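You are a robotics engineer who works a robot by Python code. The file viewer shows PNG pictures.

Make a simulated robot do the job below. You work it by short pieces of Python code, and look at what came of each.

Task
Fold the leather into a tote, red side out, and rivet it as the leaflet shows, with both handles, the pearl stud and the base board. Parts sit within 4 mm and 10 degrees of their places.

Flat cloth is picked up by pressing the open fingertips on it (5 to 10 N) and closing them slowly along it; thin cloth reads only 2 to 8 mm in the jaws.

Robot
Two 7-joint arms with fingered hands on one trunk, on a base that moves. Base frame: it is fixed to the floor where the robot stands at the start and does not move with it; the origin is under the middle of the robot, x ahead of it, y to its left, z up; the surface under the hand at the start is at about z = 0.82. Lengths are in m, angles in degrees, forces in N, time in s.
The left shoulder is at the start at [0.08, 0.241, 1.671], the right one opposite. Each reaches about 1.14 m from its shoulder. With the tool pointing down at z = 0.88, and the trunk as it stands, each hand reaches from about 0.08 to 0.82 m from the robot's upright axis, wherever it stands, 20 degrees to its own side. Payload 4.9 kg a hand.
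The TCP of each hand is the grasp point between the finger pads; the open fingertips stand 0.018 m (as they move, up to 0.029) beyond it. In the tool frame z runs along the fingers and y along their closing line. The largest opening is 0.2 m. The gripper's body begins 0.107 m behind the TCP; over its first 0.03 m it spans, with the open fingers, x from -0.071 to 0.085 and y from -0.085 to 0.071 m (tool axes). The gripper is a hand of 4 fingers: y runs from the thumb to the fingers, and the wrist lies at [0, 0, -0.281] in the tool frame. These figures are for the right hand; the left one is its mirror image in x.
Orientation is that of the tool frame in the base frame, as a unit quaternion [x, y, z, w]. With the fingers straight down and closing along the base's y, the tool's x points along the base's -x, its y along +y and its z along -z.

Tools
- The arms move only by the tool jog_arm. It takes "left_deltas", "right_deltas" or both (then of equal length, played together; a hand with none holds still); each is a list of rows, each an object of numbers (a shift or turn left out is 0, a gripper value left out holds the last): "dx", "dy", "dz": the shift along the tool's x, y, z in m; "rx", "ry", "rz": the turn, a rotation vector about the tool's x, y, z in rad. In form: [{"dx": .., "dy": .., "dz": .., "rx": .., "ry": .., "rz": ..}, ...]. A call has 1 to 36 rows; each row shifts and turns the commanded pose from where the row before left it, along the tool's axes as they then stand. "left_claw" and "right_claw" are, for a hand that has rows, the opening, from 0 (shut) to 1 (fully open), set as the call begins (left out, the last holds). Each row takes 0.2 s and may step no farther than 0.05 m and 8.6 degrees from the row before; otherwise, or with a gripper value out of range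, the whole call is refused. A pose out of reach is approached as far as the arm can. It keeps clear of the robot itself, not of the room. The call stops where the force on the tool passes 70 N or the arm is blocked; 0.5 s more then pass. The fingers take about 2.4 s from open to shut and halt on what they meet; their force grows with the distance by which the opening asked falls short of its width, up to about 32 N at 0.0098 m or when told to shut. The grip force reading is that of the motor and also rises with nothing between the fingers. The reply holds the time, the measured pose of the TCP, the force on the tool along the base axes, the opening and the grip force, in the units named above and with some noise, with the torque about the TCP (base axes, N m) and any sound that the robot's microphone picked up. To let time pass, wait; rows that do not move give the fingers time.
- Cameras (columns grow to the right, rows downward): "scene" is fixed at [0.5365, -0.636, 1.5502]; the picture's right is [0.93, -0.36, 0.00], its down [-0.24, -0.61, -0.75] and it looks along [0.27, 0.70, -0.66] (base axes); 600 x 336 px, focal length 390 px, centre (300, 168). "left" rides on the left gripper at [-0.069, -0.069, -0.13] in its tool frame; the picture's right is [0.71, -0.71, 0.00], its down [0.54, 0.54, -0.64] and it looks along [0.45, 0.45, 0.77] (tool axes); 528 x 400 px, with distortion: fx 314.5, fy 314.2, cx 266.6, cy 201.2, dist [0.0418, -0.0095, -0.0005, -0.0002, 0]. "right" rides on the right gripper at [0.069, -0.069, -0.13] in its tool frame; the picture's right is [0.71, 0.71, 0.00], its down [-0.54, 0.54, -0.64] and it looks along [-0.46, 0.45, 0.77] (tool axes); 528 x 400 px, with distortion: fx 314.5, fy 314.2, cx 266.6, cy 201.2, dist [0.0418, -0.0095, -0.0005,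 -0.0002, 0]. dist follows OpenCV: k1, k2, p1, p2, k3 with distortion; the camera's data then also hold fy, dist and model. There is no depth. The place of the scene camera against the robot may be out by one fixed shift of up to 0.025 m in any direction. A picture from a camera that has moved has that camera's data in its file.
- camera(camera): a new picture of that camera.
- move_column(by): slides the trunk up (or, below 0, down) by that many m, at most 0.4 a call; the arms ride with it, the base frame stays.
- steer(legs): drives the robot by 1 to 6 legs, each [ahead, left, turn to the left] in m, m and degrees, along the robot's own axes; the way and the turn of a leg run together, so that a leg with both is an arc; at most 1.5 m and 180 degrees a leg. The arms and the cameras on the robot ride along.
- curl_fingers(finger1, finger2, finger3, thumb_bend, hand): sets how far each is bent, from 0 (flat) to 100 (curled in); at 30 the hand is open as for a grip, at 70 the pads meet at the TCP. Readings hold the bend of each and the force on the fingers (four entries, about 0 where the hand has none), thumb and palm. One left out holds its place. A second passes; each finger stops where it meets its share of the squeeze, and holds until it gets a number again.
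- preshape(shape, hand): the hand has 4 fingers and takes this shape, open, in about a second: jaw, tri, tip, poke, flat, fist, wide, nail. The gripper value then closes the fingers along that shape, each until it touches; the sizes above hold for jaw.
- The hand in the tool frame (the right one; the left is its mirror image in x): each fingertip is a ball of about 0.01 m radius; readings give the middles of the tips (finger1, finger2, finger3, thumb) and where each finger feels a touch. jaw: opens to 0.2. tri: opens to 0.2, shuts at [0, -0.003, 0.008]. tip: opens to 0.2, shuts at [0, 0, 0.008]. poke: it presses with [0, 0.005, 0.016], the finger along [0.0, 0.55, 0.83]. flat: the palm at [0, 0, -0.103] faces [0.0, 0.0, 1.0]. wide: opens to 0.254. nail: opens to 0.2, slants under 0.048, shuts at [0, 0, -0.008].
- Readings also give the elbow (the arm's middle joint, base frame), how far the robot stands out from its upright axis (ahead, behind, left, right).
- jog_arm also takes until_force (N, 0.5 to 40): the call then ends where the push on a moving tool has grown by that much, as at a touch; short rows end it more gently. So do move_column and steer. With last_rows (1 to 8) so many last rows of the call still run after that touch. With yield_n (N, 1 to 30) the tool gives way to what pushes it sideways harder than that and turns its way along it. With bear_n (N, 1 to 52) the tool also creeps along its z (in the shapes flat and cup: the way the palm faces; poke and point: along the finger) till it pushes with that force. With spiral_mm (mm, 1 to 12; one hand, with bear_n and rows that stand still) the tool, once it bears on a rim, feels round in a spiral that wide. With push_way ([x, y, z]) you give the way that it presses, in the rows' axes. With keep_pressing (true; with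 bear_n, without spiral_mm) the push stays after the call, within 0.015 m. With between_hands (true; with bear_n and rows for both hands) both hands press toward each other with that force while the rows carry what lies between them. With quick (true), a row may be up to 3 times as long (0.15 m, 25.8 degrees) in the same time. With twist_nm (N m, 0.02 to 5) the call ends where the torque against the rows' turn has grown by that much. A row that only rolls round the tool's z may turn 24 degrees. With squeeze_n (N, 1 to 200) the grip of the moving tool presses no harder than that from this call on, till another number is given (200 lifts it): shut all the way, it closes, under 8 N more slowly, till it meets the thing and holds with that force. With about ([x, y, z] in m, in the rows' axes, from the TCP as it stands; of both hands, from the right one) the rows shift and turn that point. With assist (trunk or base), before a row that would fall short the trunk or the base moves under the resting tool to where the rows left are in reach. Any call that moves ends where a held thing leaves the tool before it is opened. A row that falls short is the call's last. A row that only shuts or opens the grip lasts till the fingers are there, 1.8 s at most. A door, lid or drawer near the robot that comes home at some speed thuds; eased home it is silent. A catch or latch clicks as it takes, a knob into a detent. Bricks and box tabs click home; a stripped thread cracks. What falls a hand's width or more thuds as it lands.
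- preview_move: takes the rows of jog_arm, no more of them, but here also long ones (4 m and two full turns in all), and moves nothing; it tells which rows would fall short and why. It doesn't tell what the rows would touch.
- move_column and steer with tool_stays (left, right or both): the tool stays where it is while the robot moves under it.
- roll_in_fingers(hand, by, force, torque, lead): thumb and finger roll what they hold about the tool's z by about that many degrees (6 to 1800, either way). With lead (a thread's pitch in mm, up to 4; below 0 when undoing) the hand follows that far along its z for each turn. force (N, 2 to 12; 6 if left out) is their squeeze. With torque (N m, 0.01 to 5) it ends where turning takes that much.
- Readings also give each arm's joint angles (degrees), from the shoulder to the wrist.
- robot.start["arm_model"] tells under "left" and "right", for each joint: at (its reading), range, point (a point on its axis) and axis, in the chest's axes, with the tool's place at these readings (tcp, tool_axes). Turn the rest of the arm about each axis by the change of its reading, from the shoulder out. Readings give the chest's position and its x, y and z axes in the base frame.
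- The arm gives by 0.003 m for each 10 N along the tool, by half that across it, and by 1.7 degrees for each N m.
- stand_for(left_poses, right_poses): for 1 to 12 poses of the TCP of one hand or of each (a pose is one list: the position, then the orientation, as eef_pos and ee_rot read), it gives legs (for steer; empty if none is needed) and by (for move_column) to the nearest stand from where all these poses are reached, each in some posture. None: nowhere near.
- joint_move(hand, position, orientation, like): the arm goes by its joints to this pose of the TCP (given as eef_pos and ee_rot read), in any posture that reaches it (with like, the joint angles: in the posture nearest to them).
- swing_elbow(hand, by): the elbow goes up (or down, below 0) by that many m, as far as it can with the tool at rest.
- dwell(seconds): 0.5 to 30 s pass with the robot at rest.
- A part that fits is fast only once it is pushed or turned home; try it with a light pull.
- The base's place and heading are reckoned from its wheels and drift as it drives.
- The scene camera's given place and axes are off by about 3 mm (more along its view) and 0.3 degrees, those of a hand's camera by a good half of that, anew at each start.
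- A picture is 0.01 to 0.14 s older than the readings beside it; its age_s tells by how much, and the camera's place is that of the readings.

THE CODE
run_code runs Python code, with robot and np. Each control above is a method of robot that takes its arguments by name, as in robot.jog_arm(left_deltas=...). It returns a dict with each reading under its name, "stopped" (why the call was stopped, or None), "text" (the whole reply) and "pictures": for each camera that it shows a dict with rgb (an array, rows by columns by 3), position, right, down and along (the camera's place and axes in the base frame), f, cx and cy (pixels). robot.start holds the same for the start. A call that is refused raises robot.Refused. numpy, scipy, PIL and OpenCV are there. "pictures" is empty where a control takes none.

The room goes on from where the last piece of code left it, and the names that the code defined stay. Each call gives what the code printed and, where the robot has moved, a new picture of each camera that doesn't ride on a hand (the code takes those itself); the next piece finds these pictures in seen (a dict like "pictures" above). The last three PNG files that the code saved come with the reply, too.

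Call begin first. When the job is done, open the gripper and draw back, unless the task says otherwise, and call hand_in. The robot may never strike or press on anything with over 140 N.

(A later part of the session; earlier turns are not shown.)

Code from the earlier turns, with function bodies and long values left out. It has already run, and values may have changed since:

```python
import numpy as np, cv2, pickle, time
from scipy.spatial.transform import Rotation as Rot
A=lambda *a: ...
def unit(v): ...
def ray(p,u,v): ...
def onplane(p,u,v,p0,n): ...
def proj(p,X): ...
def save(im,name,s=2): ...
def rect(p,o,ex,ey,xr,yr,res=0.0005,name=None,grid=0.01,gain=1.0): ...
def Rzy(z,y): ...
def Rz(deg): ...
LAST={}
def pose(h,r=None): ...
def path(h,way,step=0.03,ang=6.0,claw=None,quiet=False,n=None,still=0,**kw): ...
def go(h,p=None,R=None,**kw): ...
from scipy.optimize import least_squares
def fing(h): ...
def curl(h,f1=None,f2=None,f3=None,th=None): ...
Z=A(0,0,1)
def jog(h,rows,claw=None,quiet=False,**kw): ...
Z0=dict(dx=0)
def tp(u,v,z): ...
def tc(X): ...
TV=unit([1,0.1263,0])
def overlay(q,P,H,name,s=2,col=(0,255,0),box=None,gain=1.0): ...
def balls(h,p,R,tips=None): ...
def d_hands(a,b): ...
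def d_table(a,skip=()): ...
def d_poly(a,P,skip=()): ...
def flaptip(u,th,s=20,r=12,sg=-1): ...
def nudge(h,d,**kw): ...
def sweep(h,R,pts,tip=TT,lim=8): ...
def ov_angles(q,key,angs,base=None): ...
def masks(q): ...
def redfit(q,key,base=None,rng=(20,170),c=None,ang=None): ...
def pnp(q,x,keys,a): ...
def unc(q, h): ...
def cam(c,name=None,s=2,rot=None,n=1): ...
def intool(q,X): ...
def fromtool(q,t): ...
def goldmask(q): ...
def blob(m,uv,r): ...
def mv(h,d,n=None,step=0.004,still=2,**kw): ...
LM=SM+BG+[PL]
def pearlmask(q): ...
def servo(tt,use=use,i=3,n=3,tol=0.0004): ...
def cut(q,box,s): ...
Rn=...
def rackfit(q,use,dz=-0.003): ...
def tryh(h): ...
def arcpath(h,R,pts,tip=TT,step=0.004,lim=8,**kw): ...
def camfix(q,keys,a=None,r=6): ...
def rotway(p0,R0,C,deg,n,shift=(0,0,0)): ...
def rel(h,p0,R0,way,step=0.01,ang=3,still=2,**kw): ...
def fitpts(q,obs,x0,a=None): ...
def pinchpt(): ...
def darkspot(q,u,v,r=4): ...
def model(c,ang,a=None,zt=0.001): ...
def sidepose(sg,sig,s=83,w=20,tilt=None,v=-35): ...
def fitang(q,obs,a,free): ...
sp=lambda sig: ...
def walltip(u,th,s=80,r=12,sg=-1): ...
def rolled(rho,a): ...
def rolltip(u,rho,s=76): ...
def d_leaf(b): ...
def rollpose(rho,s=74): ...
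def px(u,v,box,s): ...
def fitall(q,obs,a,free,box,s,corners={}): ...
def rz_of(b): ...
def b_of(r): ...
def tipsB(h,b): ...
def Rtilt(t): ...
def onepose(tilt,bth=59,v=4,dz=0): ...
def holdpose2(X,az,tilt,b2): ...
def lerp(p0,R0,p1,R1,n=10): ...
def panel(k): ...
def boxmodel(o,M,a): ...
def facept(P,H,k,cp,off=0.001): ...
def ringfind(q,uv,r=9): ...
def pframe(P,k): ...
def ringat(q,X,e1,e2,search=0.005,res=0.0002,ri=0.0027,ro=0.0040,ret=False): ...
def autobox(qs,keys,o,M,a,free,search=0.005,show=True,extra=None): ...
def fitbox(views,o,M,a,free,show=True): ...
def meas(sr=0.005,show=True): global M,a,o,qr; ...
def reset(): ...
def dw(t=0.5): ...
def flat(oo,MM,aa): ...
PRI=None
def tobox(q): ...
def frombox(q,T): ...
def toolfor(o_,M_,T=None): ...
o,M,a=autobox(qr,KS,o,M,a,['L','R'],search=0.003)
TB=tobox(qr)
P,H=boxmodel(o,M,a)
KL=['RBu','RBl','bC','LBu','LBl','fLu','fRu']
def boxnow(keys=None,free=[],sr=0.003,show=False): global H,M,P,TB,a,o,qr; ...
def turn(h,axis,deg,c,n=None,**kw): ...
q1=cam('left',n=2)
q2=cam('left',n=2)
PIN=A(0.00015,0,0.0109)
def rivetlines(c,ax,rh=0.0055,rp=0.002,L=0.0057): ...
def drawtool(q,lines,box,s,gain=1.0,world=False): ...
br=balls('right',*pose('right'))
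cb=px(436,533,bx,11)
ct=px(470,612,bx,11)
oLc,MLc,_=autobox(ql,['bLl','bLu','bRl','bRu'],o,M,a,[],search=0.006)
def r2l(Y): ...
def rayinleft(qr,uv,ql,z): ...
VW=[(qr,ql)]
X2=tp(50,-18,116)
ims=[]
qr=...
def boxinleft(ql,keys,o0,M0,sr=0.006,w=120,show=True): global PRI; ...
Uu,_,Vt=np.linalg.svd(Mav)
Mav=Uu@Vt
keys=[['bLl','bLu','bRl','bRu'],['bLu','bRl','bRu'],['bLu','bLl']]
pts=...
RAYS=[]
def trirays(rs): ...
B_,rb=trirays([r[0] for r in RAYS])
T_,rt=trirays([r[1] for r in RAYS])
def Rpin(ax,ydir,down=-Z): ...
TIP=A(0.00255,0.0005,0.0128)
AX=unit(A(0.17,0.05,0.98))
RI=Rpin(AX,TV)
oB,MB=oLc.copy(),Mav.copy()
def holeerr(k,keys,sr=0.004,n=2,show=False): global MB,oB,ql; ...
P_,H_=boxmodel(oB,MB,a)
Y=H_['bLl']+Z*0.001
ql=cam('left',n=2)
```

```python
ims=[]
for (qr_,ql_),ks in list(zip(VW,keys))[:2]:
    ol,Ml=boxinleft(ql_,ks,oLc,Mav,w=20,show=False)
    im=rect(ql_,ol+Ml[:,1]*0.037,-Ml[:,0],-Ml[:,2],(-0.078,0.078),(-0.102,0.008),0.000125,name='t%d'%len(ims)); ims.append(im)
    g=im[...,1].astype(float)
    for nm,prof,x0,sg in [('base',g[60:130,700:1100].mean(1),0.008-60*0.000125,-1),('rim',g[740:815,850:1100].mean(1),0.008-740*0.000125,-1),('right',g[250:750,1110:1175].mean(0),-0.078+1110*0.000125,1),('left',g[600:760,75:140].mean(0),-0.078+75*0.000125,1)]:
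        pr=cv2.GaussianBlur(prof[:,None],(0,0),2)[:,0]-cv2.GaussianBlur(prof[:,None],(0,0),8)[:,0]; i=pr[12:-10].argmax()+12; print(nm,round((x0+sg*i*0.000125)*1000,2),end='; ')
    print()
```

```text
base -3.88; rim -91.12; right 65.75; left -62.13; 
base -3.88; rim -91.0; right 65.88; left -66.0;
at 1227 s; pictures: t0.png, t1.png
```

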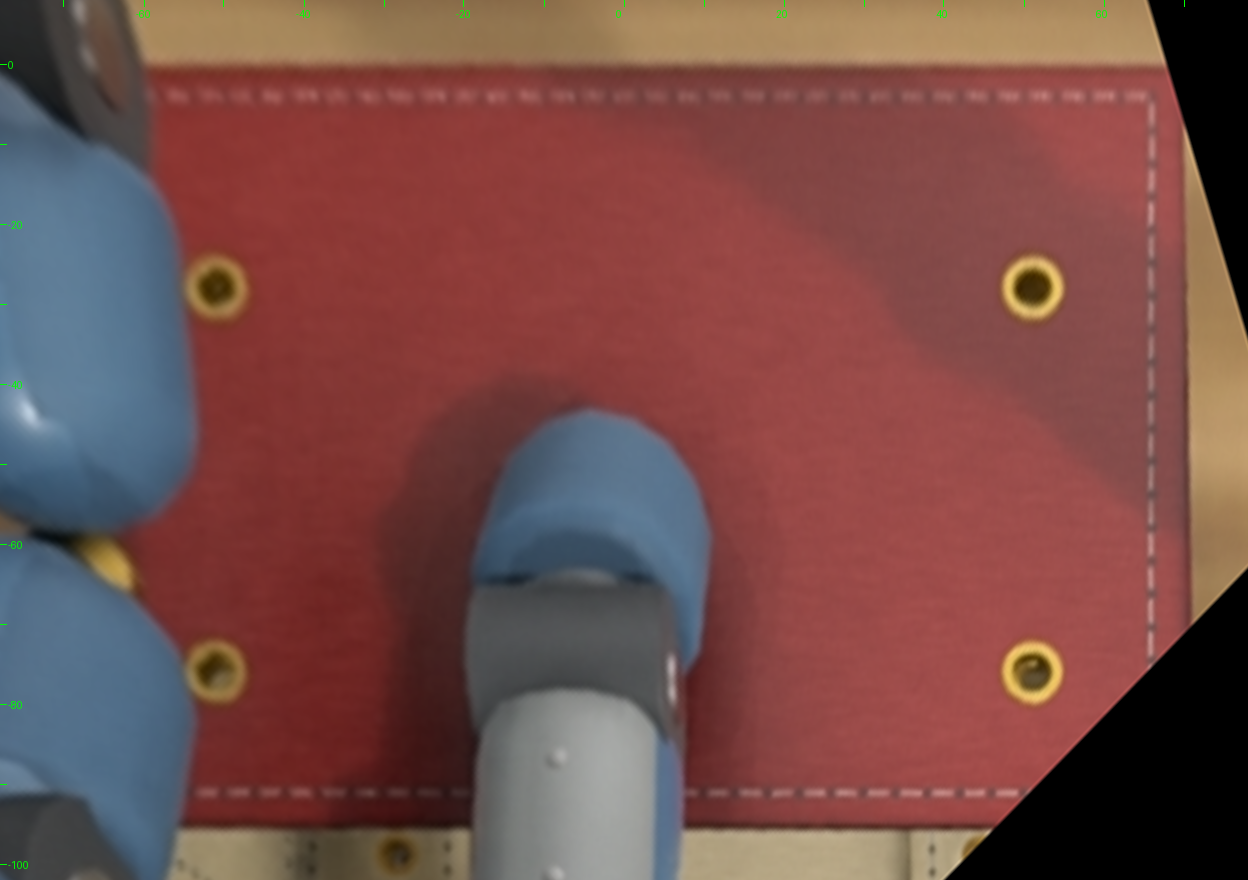

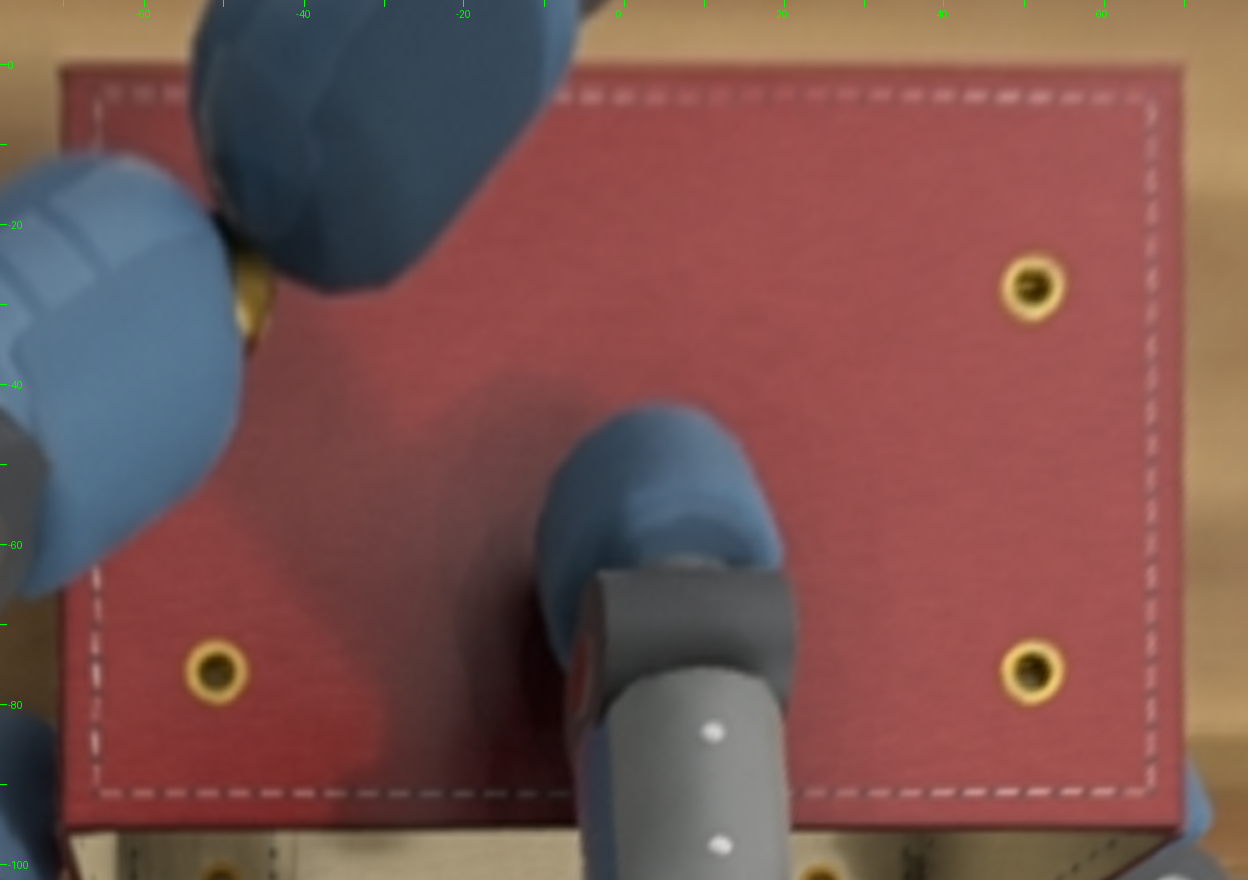

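```python
src='''
WH={'Ll':(51,28),'Rl':(-51,28),'Lu':(51,76),'Ru':(-51,76),'C':(0,52)}
def wpt(W,u,s,h=0): return W[0]+W[1]@A(u,s,h)/1000
def sample(q,X):
    uv=proj(q,X.reshape(-1,3)).reshape(X.shape[:-1]+(2,)).astype(np.float32)
    return cv2.remap(q['rgb'].astype(np.float32),uv[...,0],uv[...,1],cv2.INTER_CUBIC,borderValue=(0,0,0))
def isred(c): return (c[...,0]>1.35*c[...,1])&(c[...,0]>1.3*c[...,2])&(c[...,2]>0.68*c[...,1])&(c[...,0]>25)
SEG=[((u,s),(1,0)) for s in (4,91) for u in range(-56,57,8)]+[((u,s),(0,1)) for u in (-66,66) for s in range(13,84,8)]
def wallfeat(q,W,sr,holes):
    F=[]; t=np.arange(-4,4.01,0.4); w=np.arange(-sr-1.6,sr+1.61,0.1)
    for (u,s),(du,ds) in SEG:
        X=W[0]+(np.stack([u+du*t[:,None]+ds*w[None],s+ds*t[:,None]+du*w[None],0*t[:,None]*w[None]],-1)/1000)@W[1].T
        c=sample(q,X); g=np.log(c[...,1].mean(0).clip(1)); pr=cv2.GaussianBlur(g[:,None],(0,0),3)[:,0]
        rid=pr[13:-13]-0.5*(pr[:-26]+pr[26:]); ok=isred(c).mean(0)>0.9; rid=np.where(ok[:-26]&ok[26:],rid,0); i=rid.argmax()
        if rid[i]>0.04 and 0<i<len(rid)-1 and rid[i-1]>0 and rid[i+1]>0:
            d=w[i+13]+0.05*(rid[i-1]-rid[i+1])/(rid[i-1]-2*rid[i]+rid[i+1]); F.append(('l',(u,s),(du,ds),proj(q,wpt(W,u+ds*d,s+du*d))))
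    for k in holes:
        Y,sc=ringat(q,wpt(W,*WH[k]),W[1][:,0],W[1][:,1],sr/1000,ri=0.0024,ro=0.0038)
        th=np.linspace(0,6.28,24)[None,:,None]; c=sample(q,Y+0.0056*(np.cos(th)*W[1][:,0]+np.sin(th)*W[1][:,1]))
        if sc>0.12 and isred(c).mean()>0.9: F.append(('h',WH[k],k,proj(q,Y)))
    return F
def wallfit(q,W,holes=('Ll','Rl','Lu','Ru'),sr=(4,1.5,1.0),R0=None,w=20,show=True):
    R0=W[1] if R0 is None else R0
    for s_ in sr:
        F=wallfeat(q,W,s_,holes)
        def mk(y): return W[0]+y[:3],Rot.from_rotvec(y[3:]).as_matrix()@W[1]
        def f(y):
            Wn=mk(y); r=[]
            for t,(u,s),d,uv in F:
                e=(onplane(q,*uv,Wn[0],Wn[1][:,2])-wpt(Wn,u,s))@Wn[1]*1000
                r+= [e[0]*d[1]+e[1]*d[0]] if t=='l' else [e[0]*2,e[1]*2]
            return np.r_[r,Rot.from_matrix(Wn[1]@R0.T).as_rotvec()*w]
        r=least_squares(f,np.zeros(6),x_scale=[.001]*3+[.01]*3,loss='cauchy',f_scale=0.25 if s_<2 else 1.0); W=mk(r.x)
    if show: print('wall',tc(W[0]),'n',np.round(W[1][:,2],3),'segs',sum(x[0]=='l' for x in F),'holes',[x[2] for x in F if x[0]=='h'],'med',np.round(np.median(np.abs(r.fun[:-3])),2),'p90',np.round(np.percentile(np.abs(r.fun[:-3]),90),2))
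    return W
'''
open('/workdir/h9.py','w').write(src); exec(src)
W=(oB+MB[:,1]*0.037,np.stack([MB[:,0],MB[:,2],MB[:,1]],1)); print(np.linalg.det(W[1]))
W=wallfit(ql,W); print((wpt(W,51,28)-fromtool(ql,TIP))*1000)
d=holeerr('bLl',['bLu','bRl'],show=True); print(d*1000)
for qr_,ql_ in VW: wallfit(ql_,W)
```

```text
1.0000000000000007
wall [-0.1 50.7 72.4] n [-0.018 -0.009  1.   ] segs 20 holes ['Rl', 'Lu'] med 0.03 p90 0.07
[  0.8997   0.9057 -15.0722]
scores [0.32, 0.43]
o [0.6606 0.0063 0.8541] u [-0.12   0.993  0.003] z [-0.993 -0.12  -0.   ] {} res [0. 0.]
[  0.9233   0.8148 -15.5822]
wall [ 0.3 50.8 71.1] n [-0.022 -0.008  1.   ] segs 31 holes ['Rl', 'Ru'] med 0.03 p90 0.09
wall [ 0.2 52.3 71.3] n [-0.005 -0.001  1.   ] segs 30 holes ['Rl', 'Lu', 'Ru'] med 0.05 p90 0.23
wall [ 0.6 49.7 72.7] n [-0.005 -0.007  1.   ] segs 21 holes ['Ll', 'Lu'] med 0.02 p90 0.15
at 1227 s; pictures: none, as the robot has not moved
```

```python
HOL=('Ll','Rl','Lu','Ru')
def werr(us,hh_=0,n=2,show=False):
    global ql,W
    ql=cam('left',n=n); W=wallfit(ql,W,HOL,sr=(3,1.0),show=show); return wpt(W,*us,hh_)-fromtool(ql,TIP)
def hover(us,h_,tol=0.0002,n=6,gain=0.85):
    for it in range(n):
        d=werr(us)+Z*h_/1000
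        if np.hypot(d[0],d[1])<tol and abs(d[2])<0.0006: break
        mv('left',d*(1 if np.linalg.norm(d)>0.003 else gain),step=0.002,still=3,quiet=True)
    else: d=werr(us)+Z*h_/1000
    print('hover',h_,'err',np.round(d*1000,2),'its',it,LAST['left_ft_force']); return d
hover((51,28),7,tol=0.0005); hover((51,28),3.5,tol=0.0003); hover((51,28),1.5)
werr((51,28),show=True); save(ql['rgb'],'l',2); fing('left')
```

```text
hover 7 err [ 0.38 -0.32  0.1 ] its 3 [0.0, -0.3, 0.6]
hover 3.5 err [-0.23  0.04 -0.26] its 2 [-0.5, 0.4, -0.2]
hover 1.5 err [-0.   -0.18  0.42] its 2 [0.5, 0.0, 0.0]
wall [-0.3 51.1 71.7] n [-0.018 -0.008  1.   ] segs 19 holes ['Rl', 'Lu'] med 0.04 p90 0.08
left fingers w 0.1253 gf 4.1 bend [4.0, 74.0, 8.0, 64.0] tips [[-0.14, 0.0004, -0.0097], [0.0004, 0.0123, -0.0081], [0.1396, 0.0003, -0.0098], [-0.0003, -0.0113, -0.0074]] ff [0.0, 4.5, 0.1, 0.0, 4.6, 0.0]
at 1234 s; pictures: scene, l.png
```

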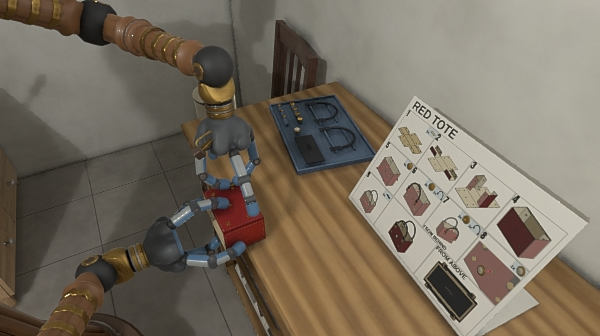

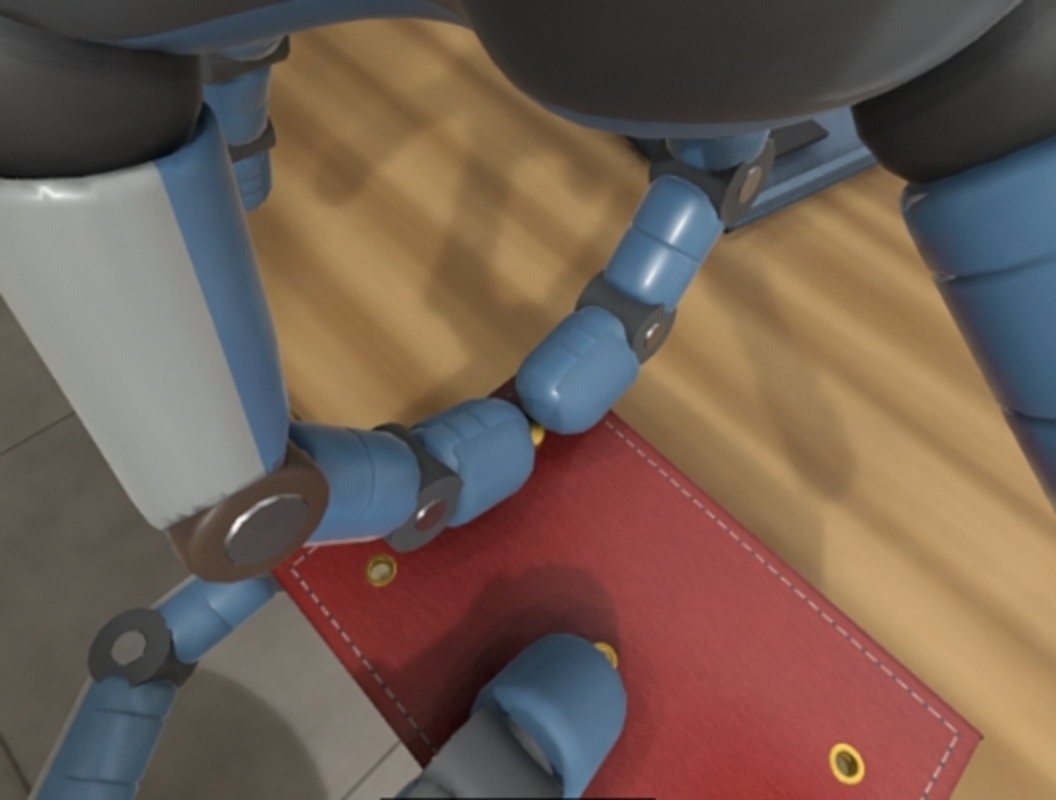

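```python
def fz(t=0.8): dw(t); return A(LAST['left_ft_force'])
F0=fz(2); print('F0',F0)
def sink(us,n=10,st_=0.0008,fmax=1.5,corr_to=-0.5,maxdepth=9):
    d=werr(us)
    for i in range(n):
        c=A(d[0],d[1],0)*0.7 if d[2]*1000<corr_to*-1 and np.hypot(d[0],d[1])>0.00015 else np.zeros(3)
        r=mv('left',c-Z*st_,n=1,still=2,quiet=True); F=fz()-F0; d=werr(us)
        print(i,'err',np.round(d*1000,2),'F',np.round(F,1),LAST['left_finger forces'][1],LAST['left_finger forces'][4],'R',LAST['right_finger forces'][1],LAST['right_finger forces'][4],r['stopped'])
        if F[2]>fmax or d[2]*1000>maxdepth or r['stopped']: break
    return d
def inside(k,name='r'):
    boxnow(); q=cam('right',n=4); u,v=proj(q,H[k]); im=drawtool(q,[],(int(u-25),int(v-25),int(u+25),int(v+25)),12,1.4)
    save(np.hstack([im,drawtool(ql,[],(240,190,290,240),12,1.2)]),name,1)
d=sink((51,28)); inside('LBl')
```

```text
F0 [0.  0.1 0.2]
0 err [-1.02 -0.43 -0.25] F [-0.5  0.2 -0.4] 4.5 4.5 R 3.8 3.9 None
1 err [ 0.21 -0.45  0.53] F [ 0.  -0.6 -0.4] 4.6 4.5 R 3.8 3.7 None
2 err [ 0.37 -0.15  1.27] F [0.3 0.1 0.4] 4.7 4.5 R 3.7 4.0 None
3 err [-0.18  0.59  2.15] F [ 0.2  0.3 -1. ] 4.5 4.5 R 3.8 3.8 None
4 err [-0.    0.31  2.76] F [-0.6  0.3 -0.1] 4.6 4.6 R 3.9 3.8 None
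5 err [-0.07 -0.3   3.59] F [-0.1 -0.4  0.3] 4.5 4.7 R 3.8 3.8 None
6 err [0.14 0.01 4.4 ] F [0.  0.4 0.7] 4.6 4.6 R 3.8 3.8 None
7 err [0.22 0.24 5.12] F [-0.1  0.1  0.6] 4.6 4.4 R 3.7 3.9 None
8 err [0.29 0.51 6.51] F [ 0.1 -0.3  0. ] 5.2 4.8 R 3.7 4.1 None
9 err [0.28 0.48 6.47] F [0.2 0.3 0.6] 5.2 4.8 R 3.6 4.0 None
box [ 0.5 53.7 37.3] u [-0.119  0.993  0.004] z [-0.993 -0.119  0.005] [0.1, 3.6, 0.1, 0.0, 4.0, 0.0] [-0.4, -0.1, -0.3]
at 1252 s; pictures: scene, r.png
```

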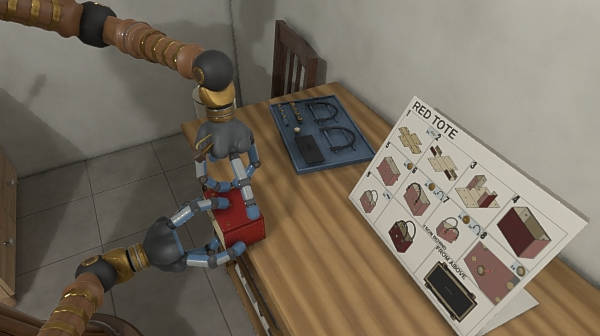

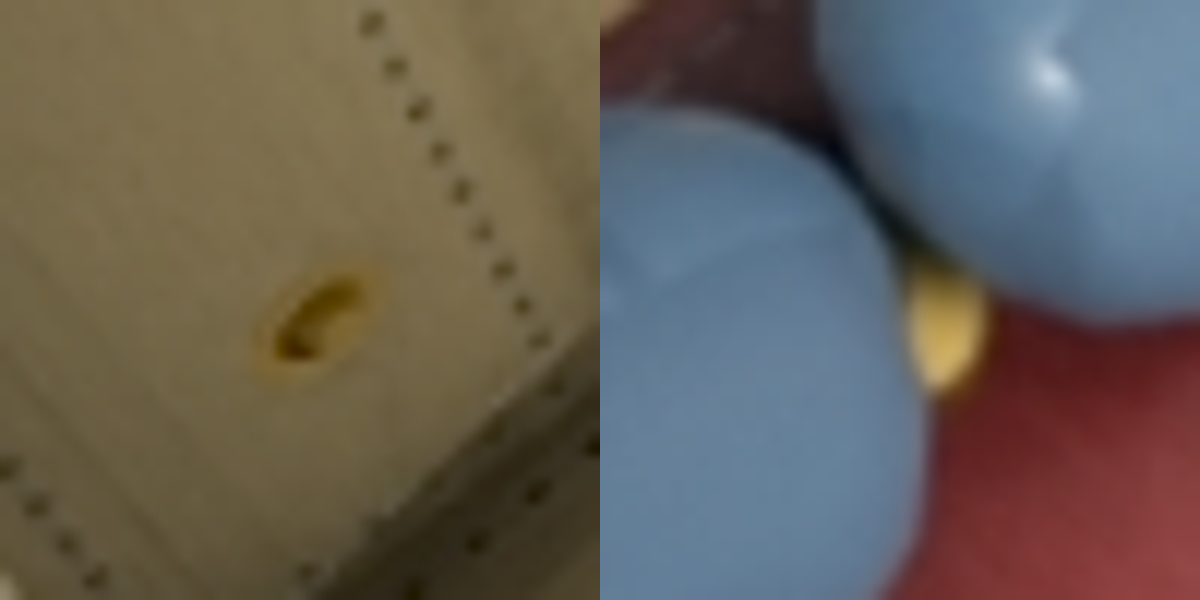

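```python
d=sink((51,28),n=8,fmax=8,maxdepth=11); inside('LBl'); print(LAST['text'][:1500])
```

```text
0 err [0.34 0.5  6.55] F [1.2 0.6 2. ] 5.8 4.9 R 3.5 4.3 None
   >> heard: snap
1 err [ 0.   -0.    6.77] F [1.1 2.3 3.8] 6.8 5.7 R 3.5 4.3 None
2 err [0.07 0.09 7.07] F [-0.4  1.   3.7] 5.1 5.9 R 3.5 4.3 None
3 err [ 0.15 -0.02  7.59] F [-0.3 -1.1  7.1] 6.3 7.8 R 3.4 4.3 None
4 err [0.25 0.08 7.9 ] F [-1.   0.5  9.1] 7.4 8.6 R 3.4 4.3 None
box [ 0.4 53.8 36.9] u [-0.122  0.993  0.007] z [-0.993 -0.122  0.008] [0.0, 3.4, 0.3, 0.0, 4.3, 0.1] [0.3, -0.4, -1.5]
t: 1259.0
left_eef_pos: [0.6254, 0.0526, 0.8962]
left_ee_rot: [0.658, 0.747, -0.076, 0.048]
left_ft_force: [-1.0, 0.6, 9.3]
left_mean force: [-0.41, 0.92, 9.17]
left_ft_torque: [0.02, 0.0, 0.02]
left_gripper_width: 0.1253
left_gripper_force: 8.1
left_shape: fingers
left_bend: [4.0, 74.0, 8.0, 64.0]
left_finger forces: [0.0, 7.4, 0.1, 0.0, 8.6, 0.1]
left_fingertips: [[-0.14, 0.0004, -0.0097], [-0.0005, 0.013, -0.0089], [0.1396, 0.0003, -0.0098], [0.0004, -0.0117, -0.0077]]
left_touch: [-, [0.0006, 0.0056, -0.0004], -, [0.0013, -0.0048, 0.0002]]
left_joint angles: [39.1, 59.3, -93.1, 100.9, 65.3, -84.6, 69.0]
left_elbow: [0.4044, 0.4504, 1.1724]
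right_eef_pos: [0.5861, -0.0021, 0.8442]
right_ee_rot: [0.454, 0.525, 0.54, 0.476]
right_ft_force: [0.3, -0.4, -1.5]
right_mean force: [-0.18, -0.65, -0.77]
right_ft_torque: [0.01, -0.04, -0.04]
right_gripper_width: 0.0722
right_gripper_force: 3.4
right_shape: fingers
right_bend: [42.0, 51.0, 41.0, 61.0]
right_finger forces: [0.0, 3.4, 0.3, 0.0, 4.3, 0.1]
right_fingertips: [[0.08, -0.0002, 0.0083], [-0.0006, 0.056, 0.0104], [-0.0815, 0.0004, 0.0076], [0.0002, -0.0333, 0.009]]
right_touch: [-, [-0.0015, 0.048, 0.0116], -, [0.0004, -0.0263, 0.0089]]
right_joint angles: [63.5, 29.8, -140.4, 94.6, -80.5, -68.6, 109.9]
right_elbow: [0.1903, -0.404, 1.0007]
trunk travel left (down, up): [-0.423, 0.417]
robot x, y, heading: [-0.0014, -0.0008, -0.4]
stands out: [0.709, 0.3, 0.535, 0.482]
chest position: [0.0045, 0.0004, 1.406]
chest axes: [[1.0
at 1259 s; pictures: scene, r.png
```

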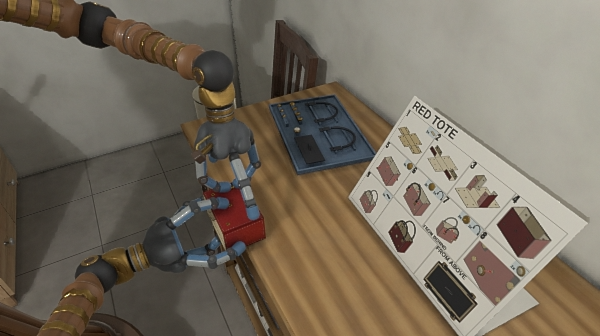

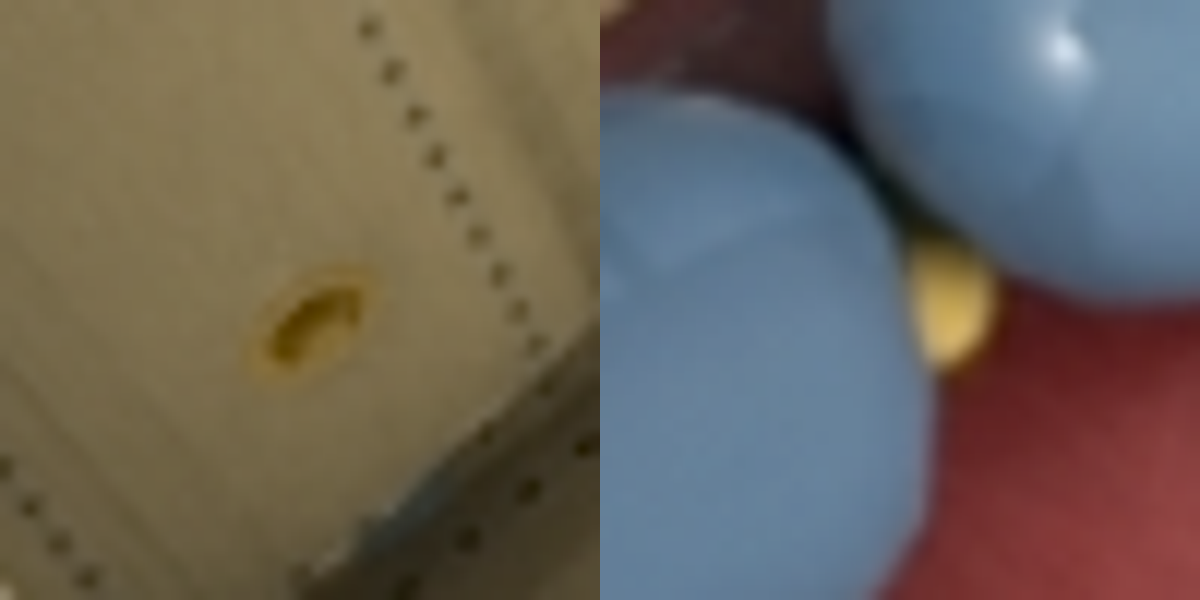

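```python
def lift_test(us,n=9,fpull=-1.3):
    for i in range(n):
        r=mv('left',Z*0.001,n=1,still=2,quiet=True); F=fz()-F0; d=werr(us)
        print(i,'err',np.round(d*1000,2),'F',np.round(F,1),LAST['left_finger forces'][1],LAST['left_finger forces'][4],'R',LAST['right_finger forces'][1],LAST['right_finger forces'][4],r['stopped'])
        if F[2]<fpull or d[2]<0.0045 or r['stopped']: break
lift_test((51,28))
```

```text
0 err [0.27 0.08 7.72] F [0.1 1.1 5.9] 6.1 6.2 R 3.5 4.4 None
1 err [0.33 0.07 7.5 ] F [1.1 1.6 2.6] 5.3 4.8 R 3.5 4.3 None
2 err [0.26 0.06 7.44] F [-1.6  1.7  2.5] 4.5 5.4 R 3.7 4.2 None
3 err [0.26 0.06 7.44] F [-0.9  1.1  3.2] 4.5 5.5 R 3.7 4.0 None
4 err [0.19 0.01 6.64] F [ 0.9  1.4 -0.4] 3.6 3.1 R 4.0 3.9 None
5 err [0.33 0.17 6.24] F [ 0.7  1.  -0.4] 3.1 2.7 R 4.4 3.5 None
6 err [0.45 0.26 5.98] F [ 0.   0.8 -2.6] 2.9 2.4 R 4.6 3.1 None
at 1270 s; pictures: scene
```

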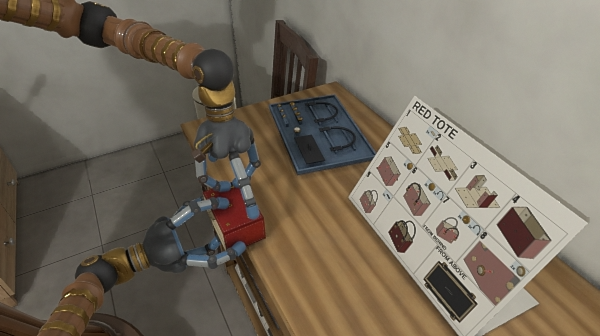

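```python
mv('left',-Z*0.0015,n=2,quiet=True)
jog('left',[Z0]*2,claw=0.085,squeeze_n=2); fing('left'); dw(1); fing('left'); print(LAST['left_ft_force'],LAST['right_finger forces'])
ql=cam('left','l')
```

```text
left t 1272.0 p [0.6264 0.0524 0.8988] z [-0.033 -0.178 -0.983] y [ 0.991  0.12  -0.055] F [0.3, 0.4, 1.0] w 0.0165 gf 0.0 stop: None
left nail w 0.0165 gf 0.0 bend [0.0, 72.0, 0.0, 61.0] tips [[-0.1463, 0.0001, -0.013], [-0.0001, 0.0183, -0.0083], [0.1452, -0.0004, -0.0127], [0.0002, -0.0188, -0.0084]] ff [0.0, 0.0, 0.1, 0.1, 0.0, 0.1]
left nail w 0.0165 gf 0.2 bend [0.0, 72.0, 0.0, 61.0] tips [[-0.1463, 0.0001, -0.013], [-0.0001, 0.0183, -0.0083], [0.1452, -0.0004, -0.0127], [0.0002, -0.0188, -0.0084]] ff [0.0, 0.0, 0.0, 0.0, 0.0, 0.0]
[0.0, 0.0, -0.4] [0.1, 3.7, 0.1, 0.1, 3.9, 0.1]
at 1273 s; pictures: scene, l.png
```

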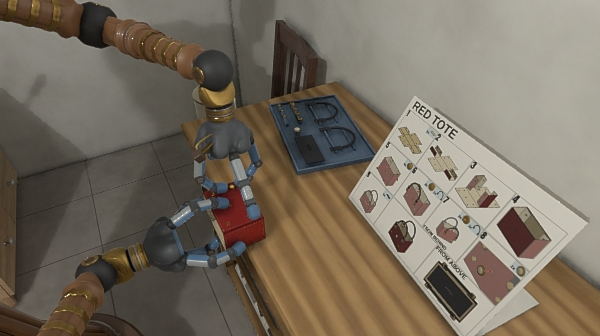

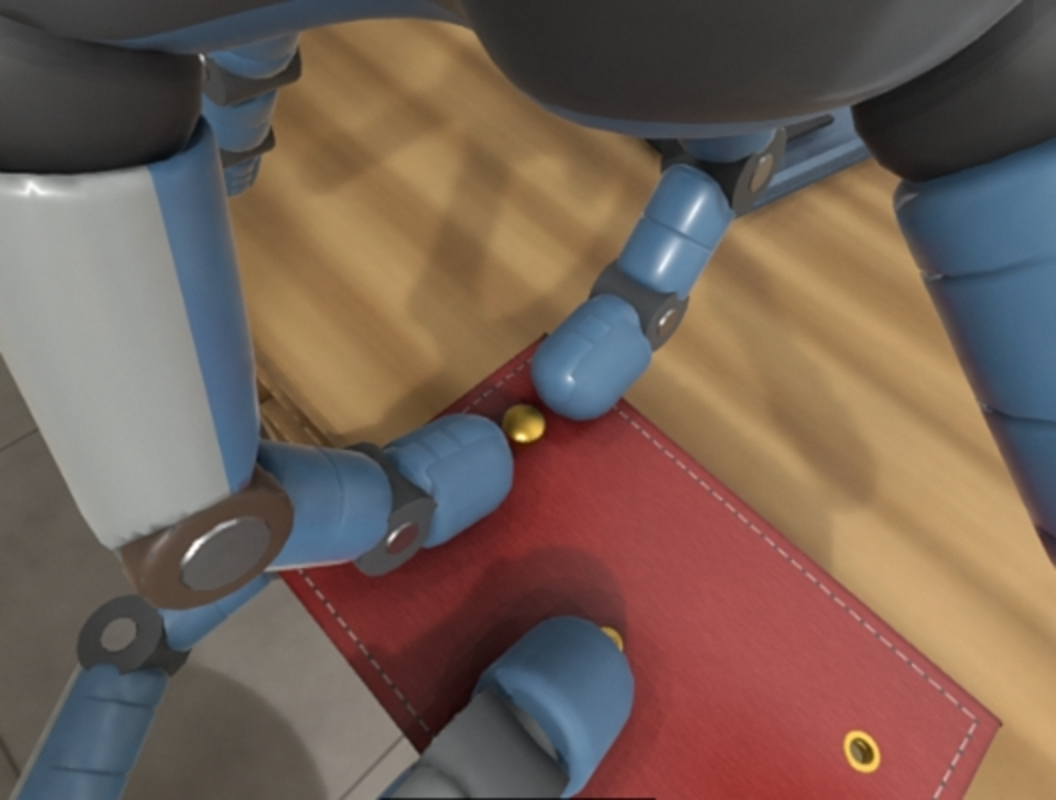

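```python
src='''
PRES=[0,1,2,4,5,6,7]
def hull(q,i,e=0):
    rh=0.0055 if i<4 else 0.0075; t=np.linspace(0,2*np.pi,32,endpoint=False)[:,None]; ring=np.cos(t)*A(1,0,0)+np.sin(t)*A(0,1,0)
    X=np.concatenate([LM[i]+e+rh*ring-Z*0.0012,LM[i]+e+rh*ring-Z*0.005,LM[i]+e+0.6*rh*ring-Z*0.0004]); m=cv2.moments(cv2.convexHull(proj(q,X).astype(np.float32)))
    return (A(m['m10'],m['m01'])/m['m00'],m['m00']) if m['m00']>0 else (A(-99,-99),1)
def rackfit2(q,skip=(),show=False):
    m=goldmask(q); ob=[]
    for i in PRES:
        if i in skip: continue
        c0,a0=hull(q,i,RE); c,ar=blob(m,c0,11)
        if c is not None: ob.append((i,c,ar/a0))
    top=np.percentile([x[2] for x in ob],75); ob2=[x for x in ob if abs(x[2]/top-1)<0.09]
    f=lambda y: np.r_[np.concatenate([hull(q,i,y)[0]-c for i,c,_ in ob2]),(y[2]-RE[2])*100]
    s=least_squares(f,RE.copy(),x_scale=0.001,diff_step=None,jac=lambda y:np.stack([(f(y+d*1e-4)-f(y-d*1e-4))/2e-4 for d in np.eye(3)],1))
    if show: print([(i,round(r,2)) for i,c,r in ob],'used',[x[0] for x in ob2],np.round(s.x*1000,1),np.round(s.fun[:-1],1))
    return s.x
def servo2(i,tt,skip=(),n=4,tol=0.0004,show=False,gain=0.9):
    global RE
    for it in range(n+1):
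        q=cam('left'); RE=rackfit2(q,skip,show and it==0); d=intool(q,LM[i]-Z*0.003+RE)-tt
        if np.linalg.norm(d)<tol or it==n: break
        mv('left',q['tR']@d*(1 if np.linalg.norm(d)>0.003 else gain),step=0.003,still=3,quiet=True)
    print('servo err',np.round(d*1000,2),it); return q
'''
open('/workdir/h10.py','w').write(src); exec(src)
RE=A(-0.001,0.001,0.0015)
for qq in [q1,q2]: print(rackfit(qq,[1,4,5,6])[0]+Z*0.003); rackfit2(qq,show=True)
mv('left',Z*0.05,step=0.01,quiet=True)
p0,R0=pose('left')
path('left',[(A(0.75,0.25,0.97),Rn),(LM[2]+Z*0.07,Rn),(LM[2]+Z*0.022,Rn)],step=0.02,ang=5,still=2)
q=servo2(2,A(0,0,0.02),show=True); save(q['rgb'],'l',2)
```

```text
[ 0.0008  0.0012 -0.003 ]
[(1, np.float64(0.62)), (2, np.float64(0.68)), (4, np.float64(0.5)), (5, np.float64(0.87)), (6, np.float64(0.89)), (7, np.float64(0.57))] used [5, 6] [-2.8  0.2  0.3] [-0.   0.1  0.  -0.1]
[ 0.0048  0.0021 -0.0039]
[(1, np.float64(0.38)), (4, np.float64(0.62)), (5, np.float64(0.86)), (6, np.float64(0.89)), (7, np.float64(0.1))] used [5, 6] [-0.9 -0.4  1. ] [-0. -0.  0.  0.]
left t 1280.7 p [0.872  0.3795 0.8664] z [ 0.021  0.03  -0.999] y [ 0.798 -0.602 -0.002] F [0.5, -0.7, 0.4] w 0.0165 gf 0.1 stop: None
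[(0, np.float64(0.06)), (2, np.float64(0.79)), (4, np.float64(0.87)), (5, np.float64(0.87)), (7, np.float64(0.84))] used [4, 5, 7] [-1.2  0.1 -0.2] [-0.2  0.8  0.   0.4  0.1 -1.1]
servo err [ 0.08  0.05 -0.33] 3
at 1284 s; pictures: scene, l.png
```

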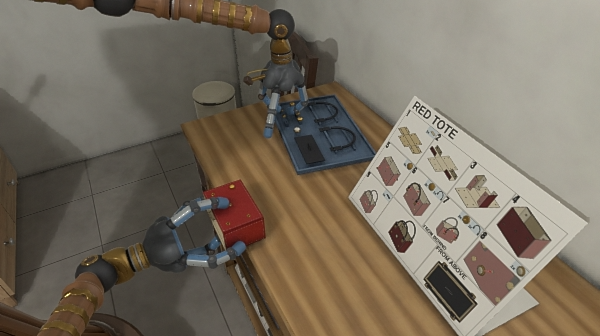

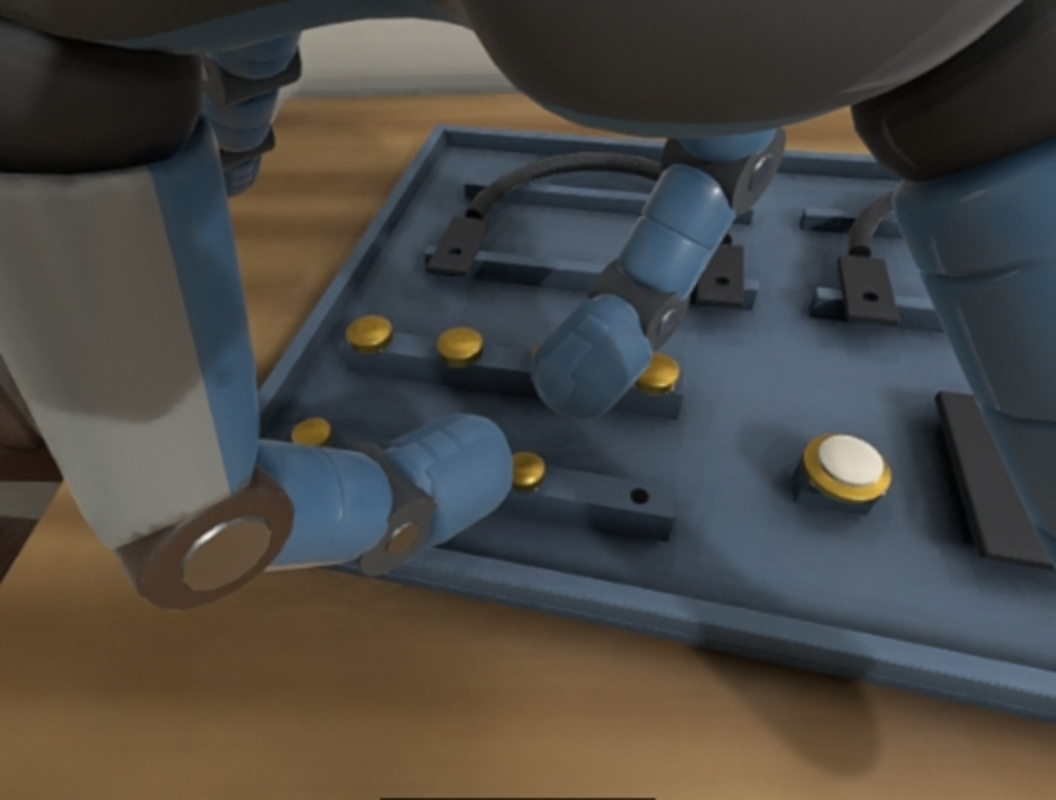

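```python
src='''
def goldmask2(q):
    g=q['rgb'].astype(float); d=g[...,0]-g[...,2]; top=cv2.dilate(d,np.ones((3,3),np.uint8)); lo=cv2.erode(d,np.ones((3,3),np.uint8))
    m=np.where((top>18)&(lo<0),(d-lo)/(top-lo+1e-6),(d>12)*1.0); return m
EMPTY=[3]
def rackfit2(q,skip=(),show=False):
    m=goldmask2(q); ob=[]; g=cv2.cvtColor(q['rgb'],cv2.COLOR_RGB2GRAY).astype(float)
    for i in PRES:
        if i in skip: continue
        c0,a0=hull(q,i,RE); c,ar=blob(m,c0,11)
        if c is not None: ob.append((i,c,ar/a0))
    ob2=[x[:2] for x in ob if 0.9<x[2]<1.15]; hs=[]
    for i in EMPTY:
        if i in skip: continue
        u,v=proj(q,LM[i]-Z*0.005+RE)
        if not(10<u<517 and 10<v<390): continue
        iu,iv=int(u),int(v); w=cv2.GaussianBlur(g[iv-7:iv+8,iu-7:iu+8],(0,0),1.5); j=np.unravel_index(w.argmin(),w.shape); u2,v2=darkspot(q,iu-7+j[1],iv-7+j[0],6)
        ring=[g[int(round(v2+6*np.sin(t))),int(round(u2+7*np.cos(t)))] for t in np.linspace(0,6.28,12)]
        if w.min()<0.6*min(ring): hs.append((i,A(u2,v2)))
    f=lambda y: np.r_[np.concatenate([hull(q,i,y)[0]-c for i,c in ob2]+[proj(q,LM[i]-Z*0.005+y)-c for i,c in hs]),(y[2]-RE[2])*100]
    s=least_squares(f,RE.copy(),x_scale=0.001,jac=lambda y:np.stack([(f(y+d*1e-4)-f(y-d*1e-4))/2e-4 for d in np.eye(3)],1))
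    if show: print([(i,float(round(r,2))) for i,c,r in ob],'used',[x[0] for x in ob2],'holes',[x[0] for x in hs],np.round(s.x*1000,1),np.round(s.fun[:-1],1))
    return s.x
'''
open('/workdir/h10.py','a').write(src); exec(src)
RE=rackfit2(q,show=True); print(intool(q,LM[2]-Z*0.003+RE))
PRES=[0,1,2,4,5,6,7]; EMPTY=[]; e=rackfit2(q1,show=True); print('first pick',intool(q1,LM[3]-Z*0.003+e)); EMPTY=[3]
```

```text
[(0, 0.85), (2, 0.86), (4, 1.03), (5, 1.02), (7, 0.78)] used [4, 5] holes [3] [-0.   0.1 -0.2] [-0.8  1.3 -0.5  0.8  1.1 -1.7]
[-0.0007 -0.0011  0.019 ]
[(1, 0.77), (2, 0.83), (4, 0.63), (5, 1.04), (6, 1.03), (7, 0.71)] used [5, 6] holes [] [-2.3  0.4  0.1] [-0.   0.1  0.  -0.1]
first pick [ 0.0014 -0.      0.0034]
at 1284 s; pictures: none, as the robot has not moved
```

```python
EMPTY=[]
def pinch(sq=2.5):
    jog('left',[Z0]*6,claw=0,squeeze_n=sq,quiet=True)
    for i in range(4):
        dw(0.7)
        if LAST['left_finger forces'][1]>0.65*sq: break
    fing('left')
q=servo2(2,A(0,0,0.009),tol=0.0006); q=servo2(2,A(0,0,0.0029),show=True,n=5); q0=q
pinch(); q1=cam('left',n=2); RE=rackfit2(q1,skip=(2,),show=True); t1=intool(q1,LM[2]-Z*0.003+RE); print(t1)
save(np.hstack([drawtool(x,[],(235,190,295,240),10,1.3) for x in (q0,q1)]),'l',1)
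```

```text
servo err [ 0.3  -0.13 -0.42] 3
[(0, 0.99), (1, 0.61), (2, 0.87), (4, 1.0), (5, 1.01), (6, 0.42), (7, 0.5)] used [0, 4, 5] holes [] [-0.2  0.5  1.6] [ 0.1 -0.1 -0.4  0.3  0.2 -0.2]
servo err [-0.32 -0.03  0.58] 5
left nail w 0.002 gf 2.4 bend [13.0, 74.0, 13.0, 64.0] tips [[-0.1336, -0.0003, -0.005], [0.0001, 0.0113, -0.007], [0.1353, 0.0004, -0.0039], [-0.0001, -0.0109, -0.0075]] ff [0.0, 2.9, 0.0, 0.1, 2.8, 0.0]
[(0, 0.81), (1, 0.66), (4, 1.01), (5, 0.99), (6, 0.5), (7, 0.56)] used [4, 5] holes [] [-0.1  1.5 -1.1] [-0.1  0.3  0.1 -0.3]
[0.     0.0004 0.0047]
at 1295 s; pictures: scene, l.png
```

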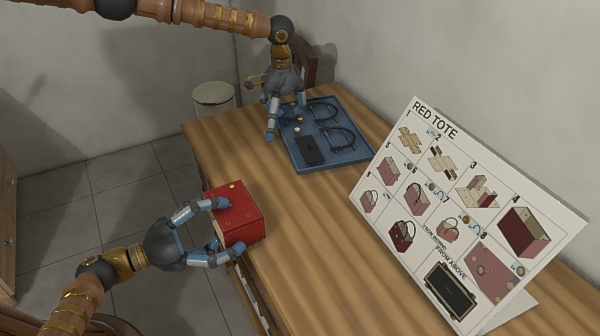

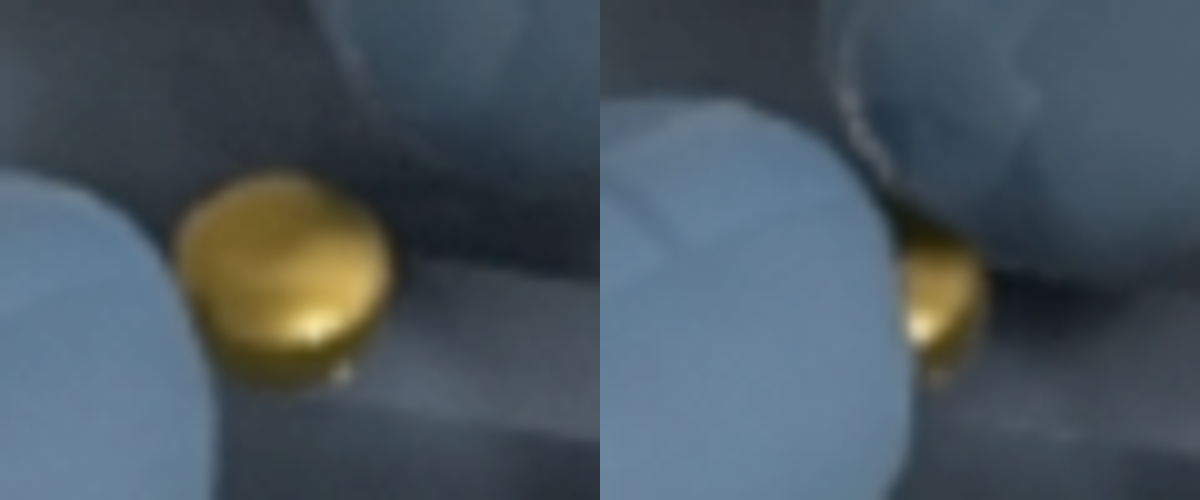

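```python
jog('left',[Z0]*3,claw=0.085,quiet=True); fing('left')
q=servo2(2,A(0,0,0.0022),show=True,n=4,tol=0.0005); q0=q
pinch(); q1=cam('left',n=2); RE=rackfit2(q1,skip=(2,),show=True); t1=intool(q1,LM[2]-Z*0.003+RE); print(t1)
save(np.hstack([drawtool(x,[],(235,190,295,240),10,1.3) for x in (q0,q1)]),'l',1)
```

```text
left nail w 0.0168 gf 0.2 bend [0.0, 72.0, 0.0, 61.0] tips [[-0.1414, 0.0, -0.0086], [0.0003, 0.0183, -0.0073], [0.1443, 0.0005, -0.0104], [-0.0003, -0.0176, -0.0085]] ff [0.0, 0.0, 0.1, 0.0, 0.0, 0.0]
[(0, 1.03), (1, 0.79), (2, 0.93), (4, 1.03), (5, 1.0), (6, 0.59), (7, 0.44)] used [0, 2, 4, 5] holes [] [-1.   1.5 -0.6] [-0.   0.2  0.7 -0.9 -0.6  0.7 -0.2  0.2]
servo err [-0.18  0.12 -0.36] 2
left nail w 0.0051 gf 2.7 bend [12.0, 74.0, 14.0, 64.0] tips [[-0.1332, -0.0004, -0.0037], [0.0005, 0.0114, -0.0085], [0.1336, -0.0001, -0.0038], [-0.0002, -0.0118, -0.0077]] ff [0.1, 1.8, 0.0, 0.1, 1.7, 0.0]
[(0, 0.9), (1, 0.82), (4, 1.02), (5, 1.01), (6, 0.57), (7, 0.54)] used [4, 5] holes [] [0.4 2.8 0.5] [-0.   0.4  0.  -0.4]
[0.0001 0.0007 0.0023]
at 1302 s; pictures: scene, l.png
```

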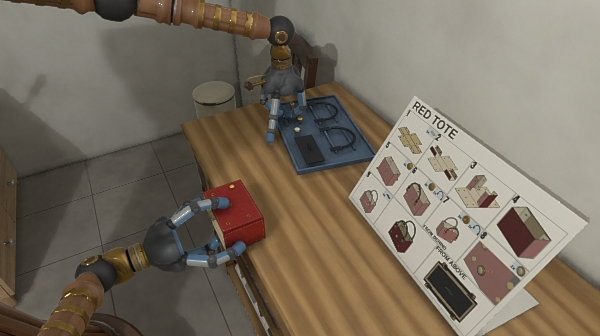

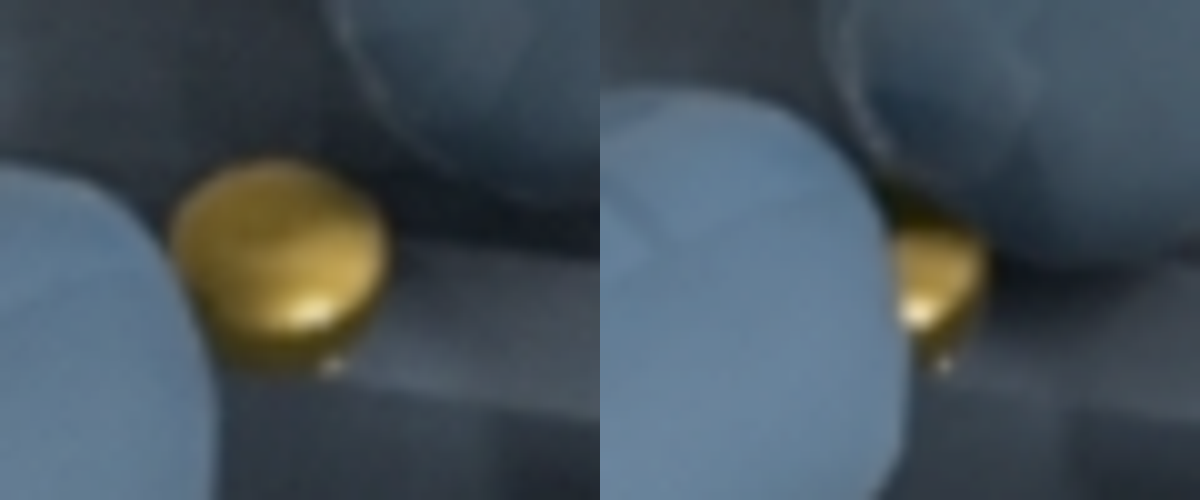

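```python
def liftout(i,t1):
    for dz in [0.0018,0.0036]:
        q=servo2(i,t1+A(0,0,dz),skip=(i,),n=3,tol=0.0005,gain=0.8)
    qa=q
    mv('left',Z*0.008,step=0.002,quiet=True); mv('left',Z*0.02,step=0.005,quiet=True); fing('left')
    jog('left',[Z0]*5,claw=0,squeeze_n=5,quiet=True); dw(0.6)
    for k in range(5): curl('left',0,None,0,None)
    fing('left'); return qa,cam('left',n=2)
qa,qb=liftout(2,t1)
save(np.hstack([drawtool(x,[],(245,195,285,235),10,1.3) for x in (q1,qa,qb)]),'l',1)
```

```text
servo err [-0.35 -0.17 -0.12] 3
servo err [-0.61 -0.13 -0.93] 3
left nail w 0.0049 gf 2.5 bend [12.0, 74.0, 14.0, 64.0] tips [[-0.1343, -0.0004, -0.0035], [0.0005, 0.0114, -0.0085], [0.1336, -0.0001, -0.0038], [-0.0002, -0.0118, -0.0077]] ff [0.0, 2.0, 0.1, 0.0, 2.1, 0.0]
left fingers w 0.1256 gf 4.2 bend [0.0, 74.0, 8.0, 64.0] tips [[-0.1397, -0.0001, -0.0099], [0.0005, 0.0114, -0.0085], [0.1396, 0.0, -0.0095], [-0.0002, -0.0131, -0.0069]] ff [0.0, 4.2, 0.0, 0.1, 4.2, 0.0]
at 1316 s; pictures: scene, l.png
```

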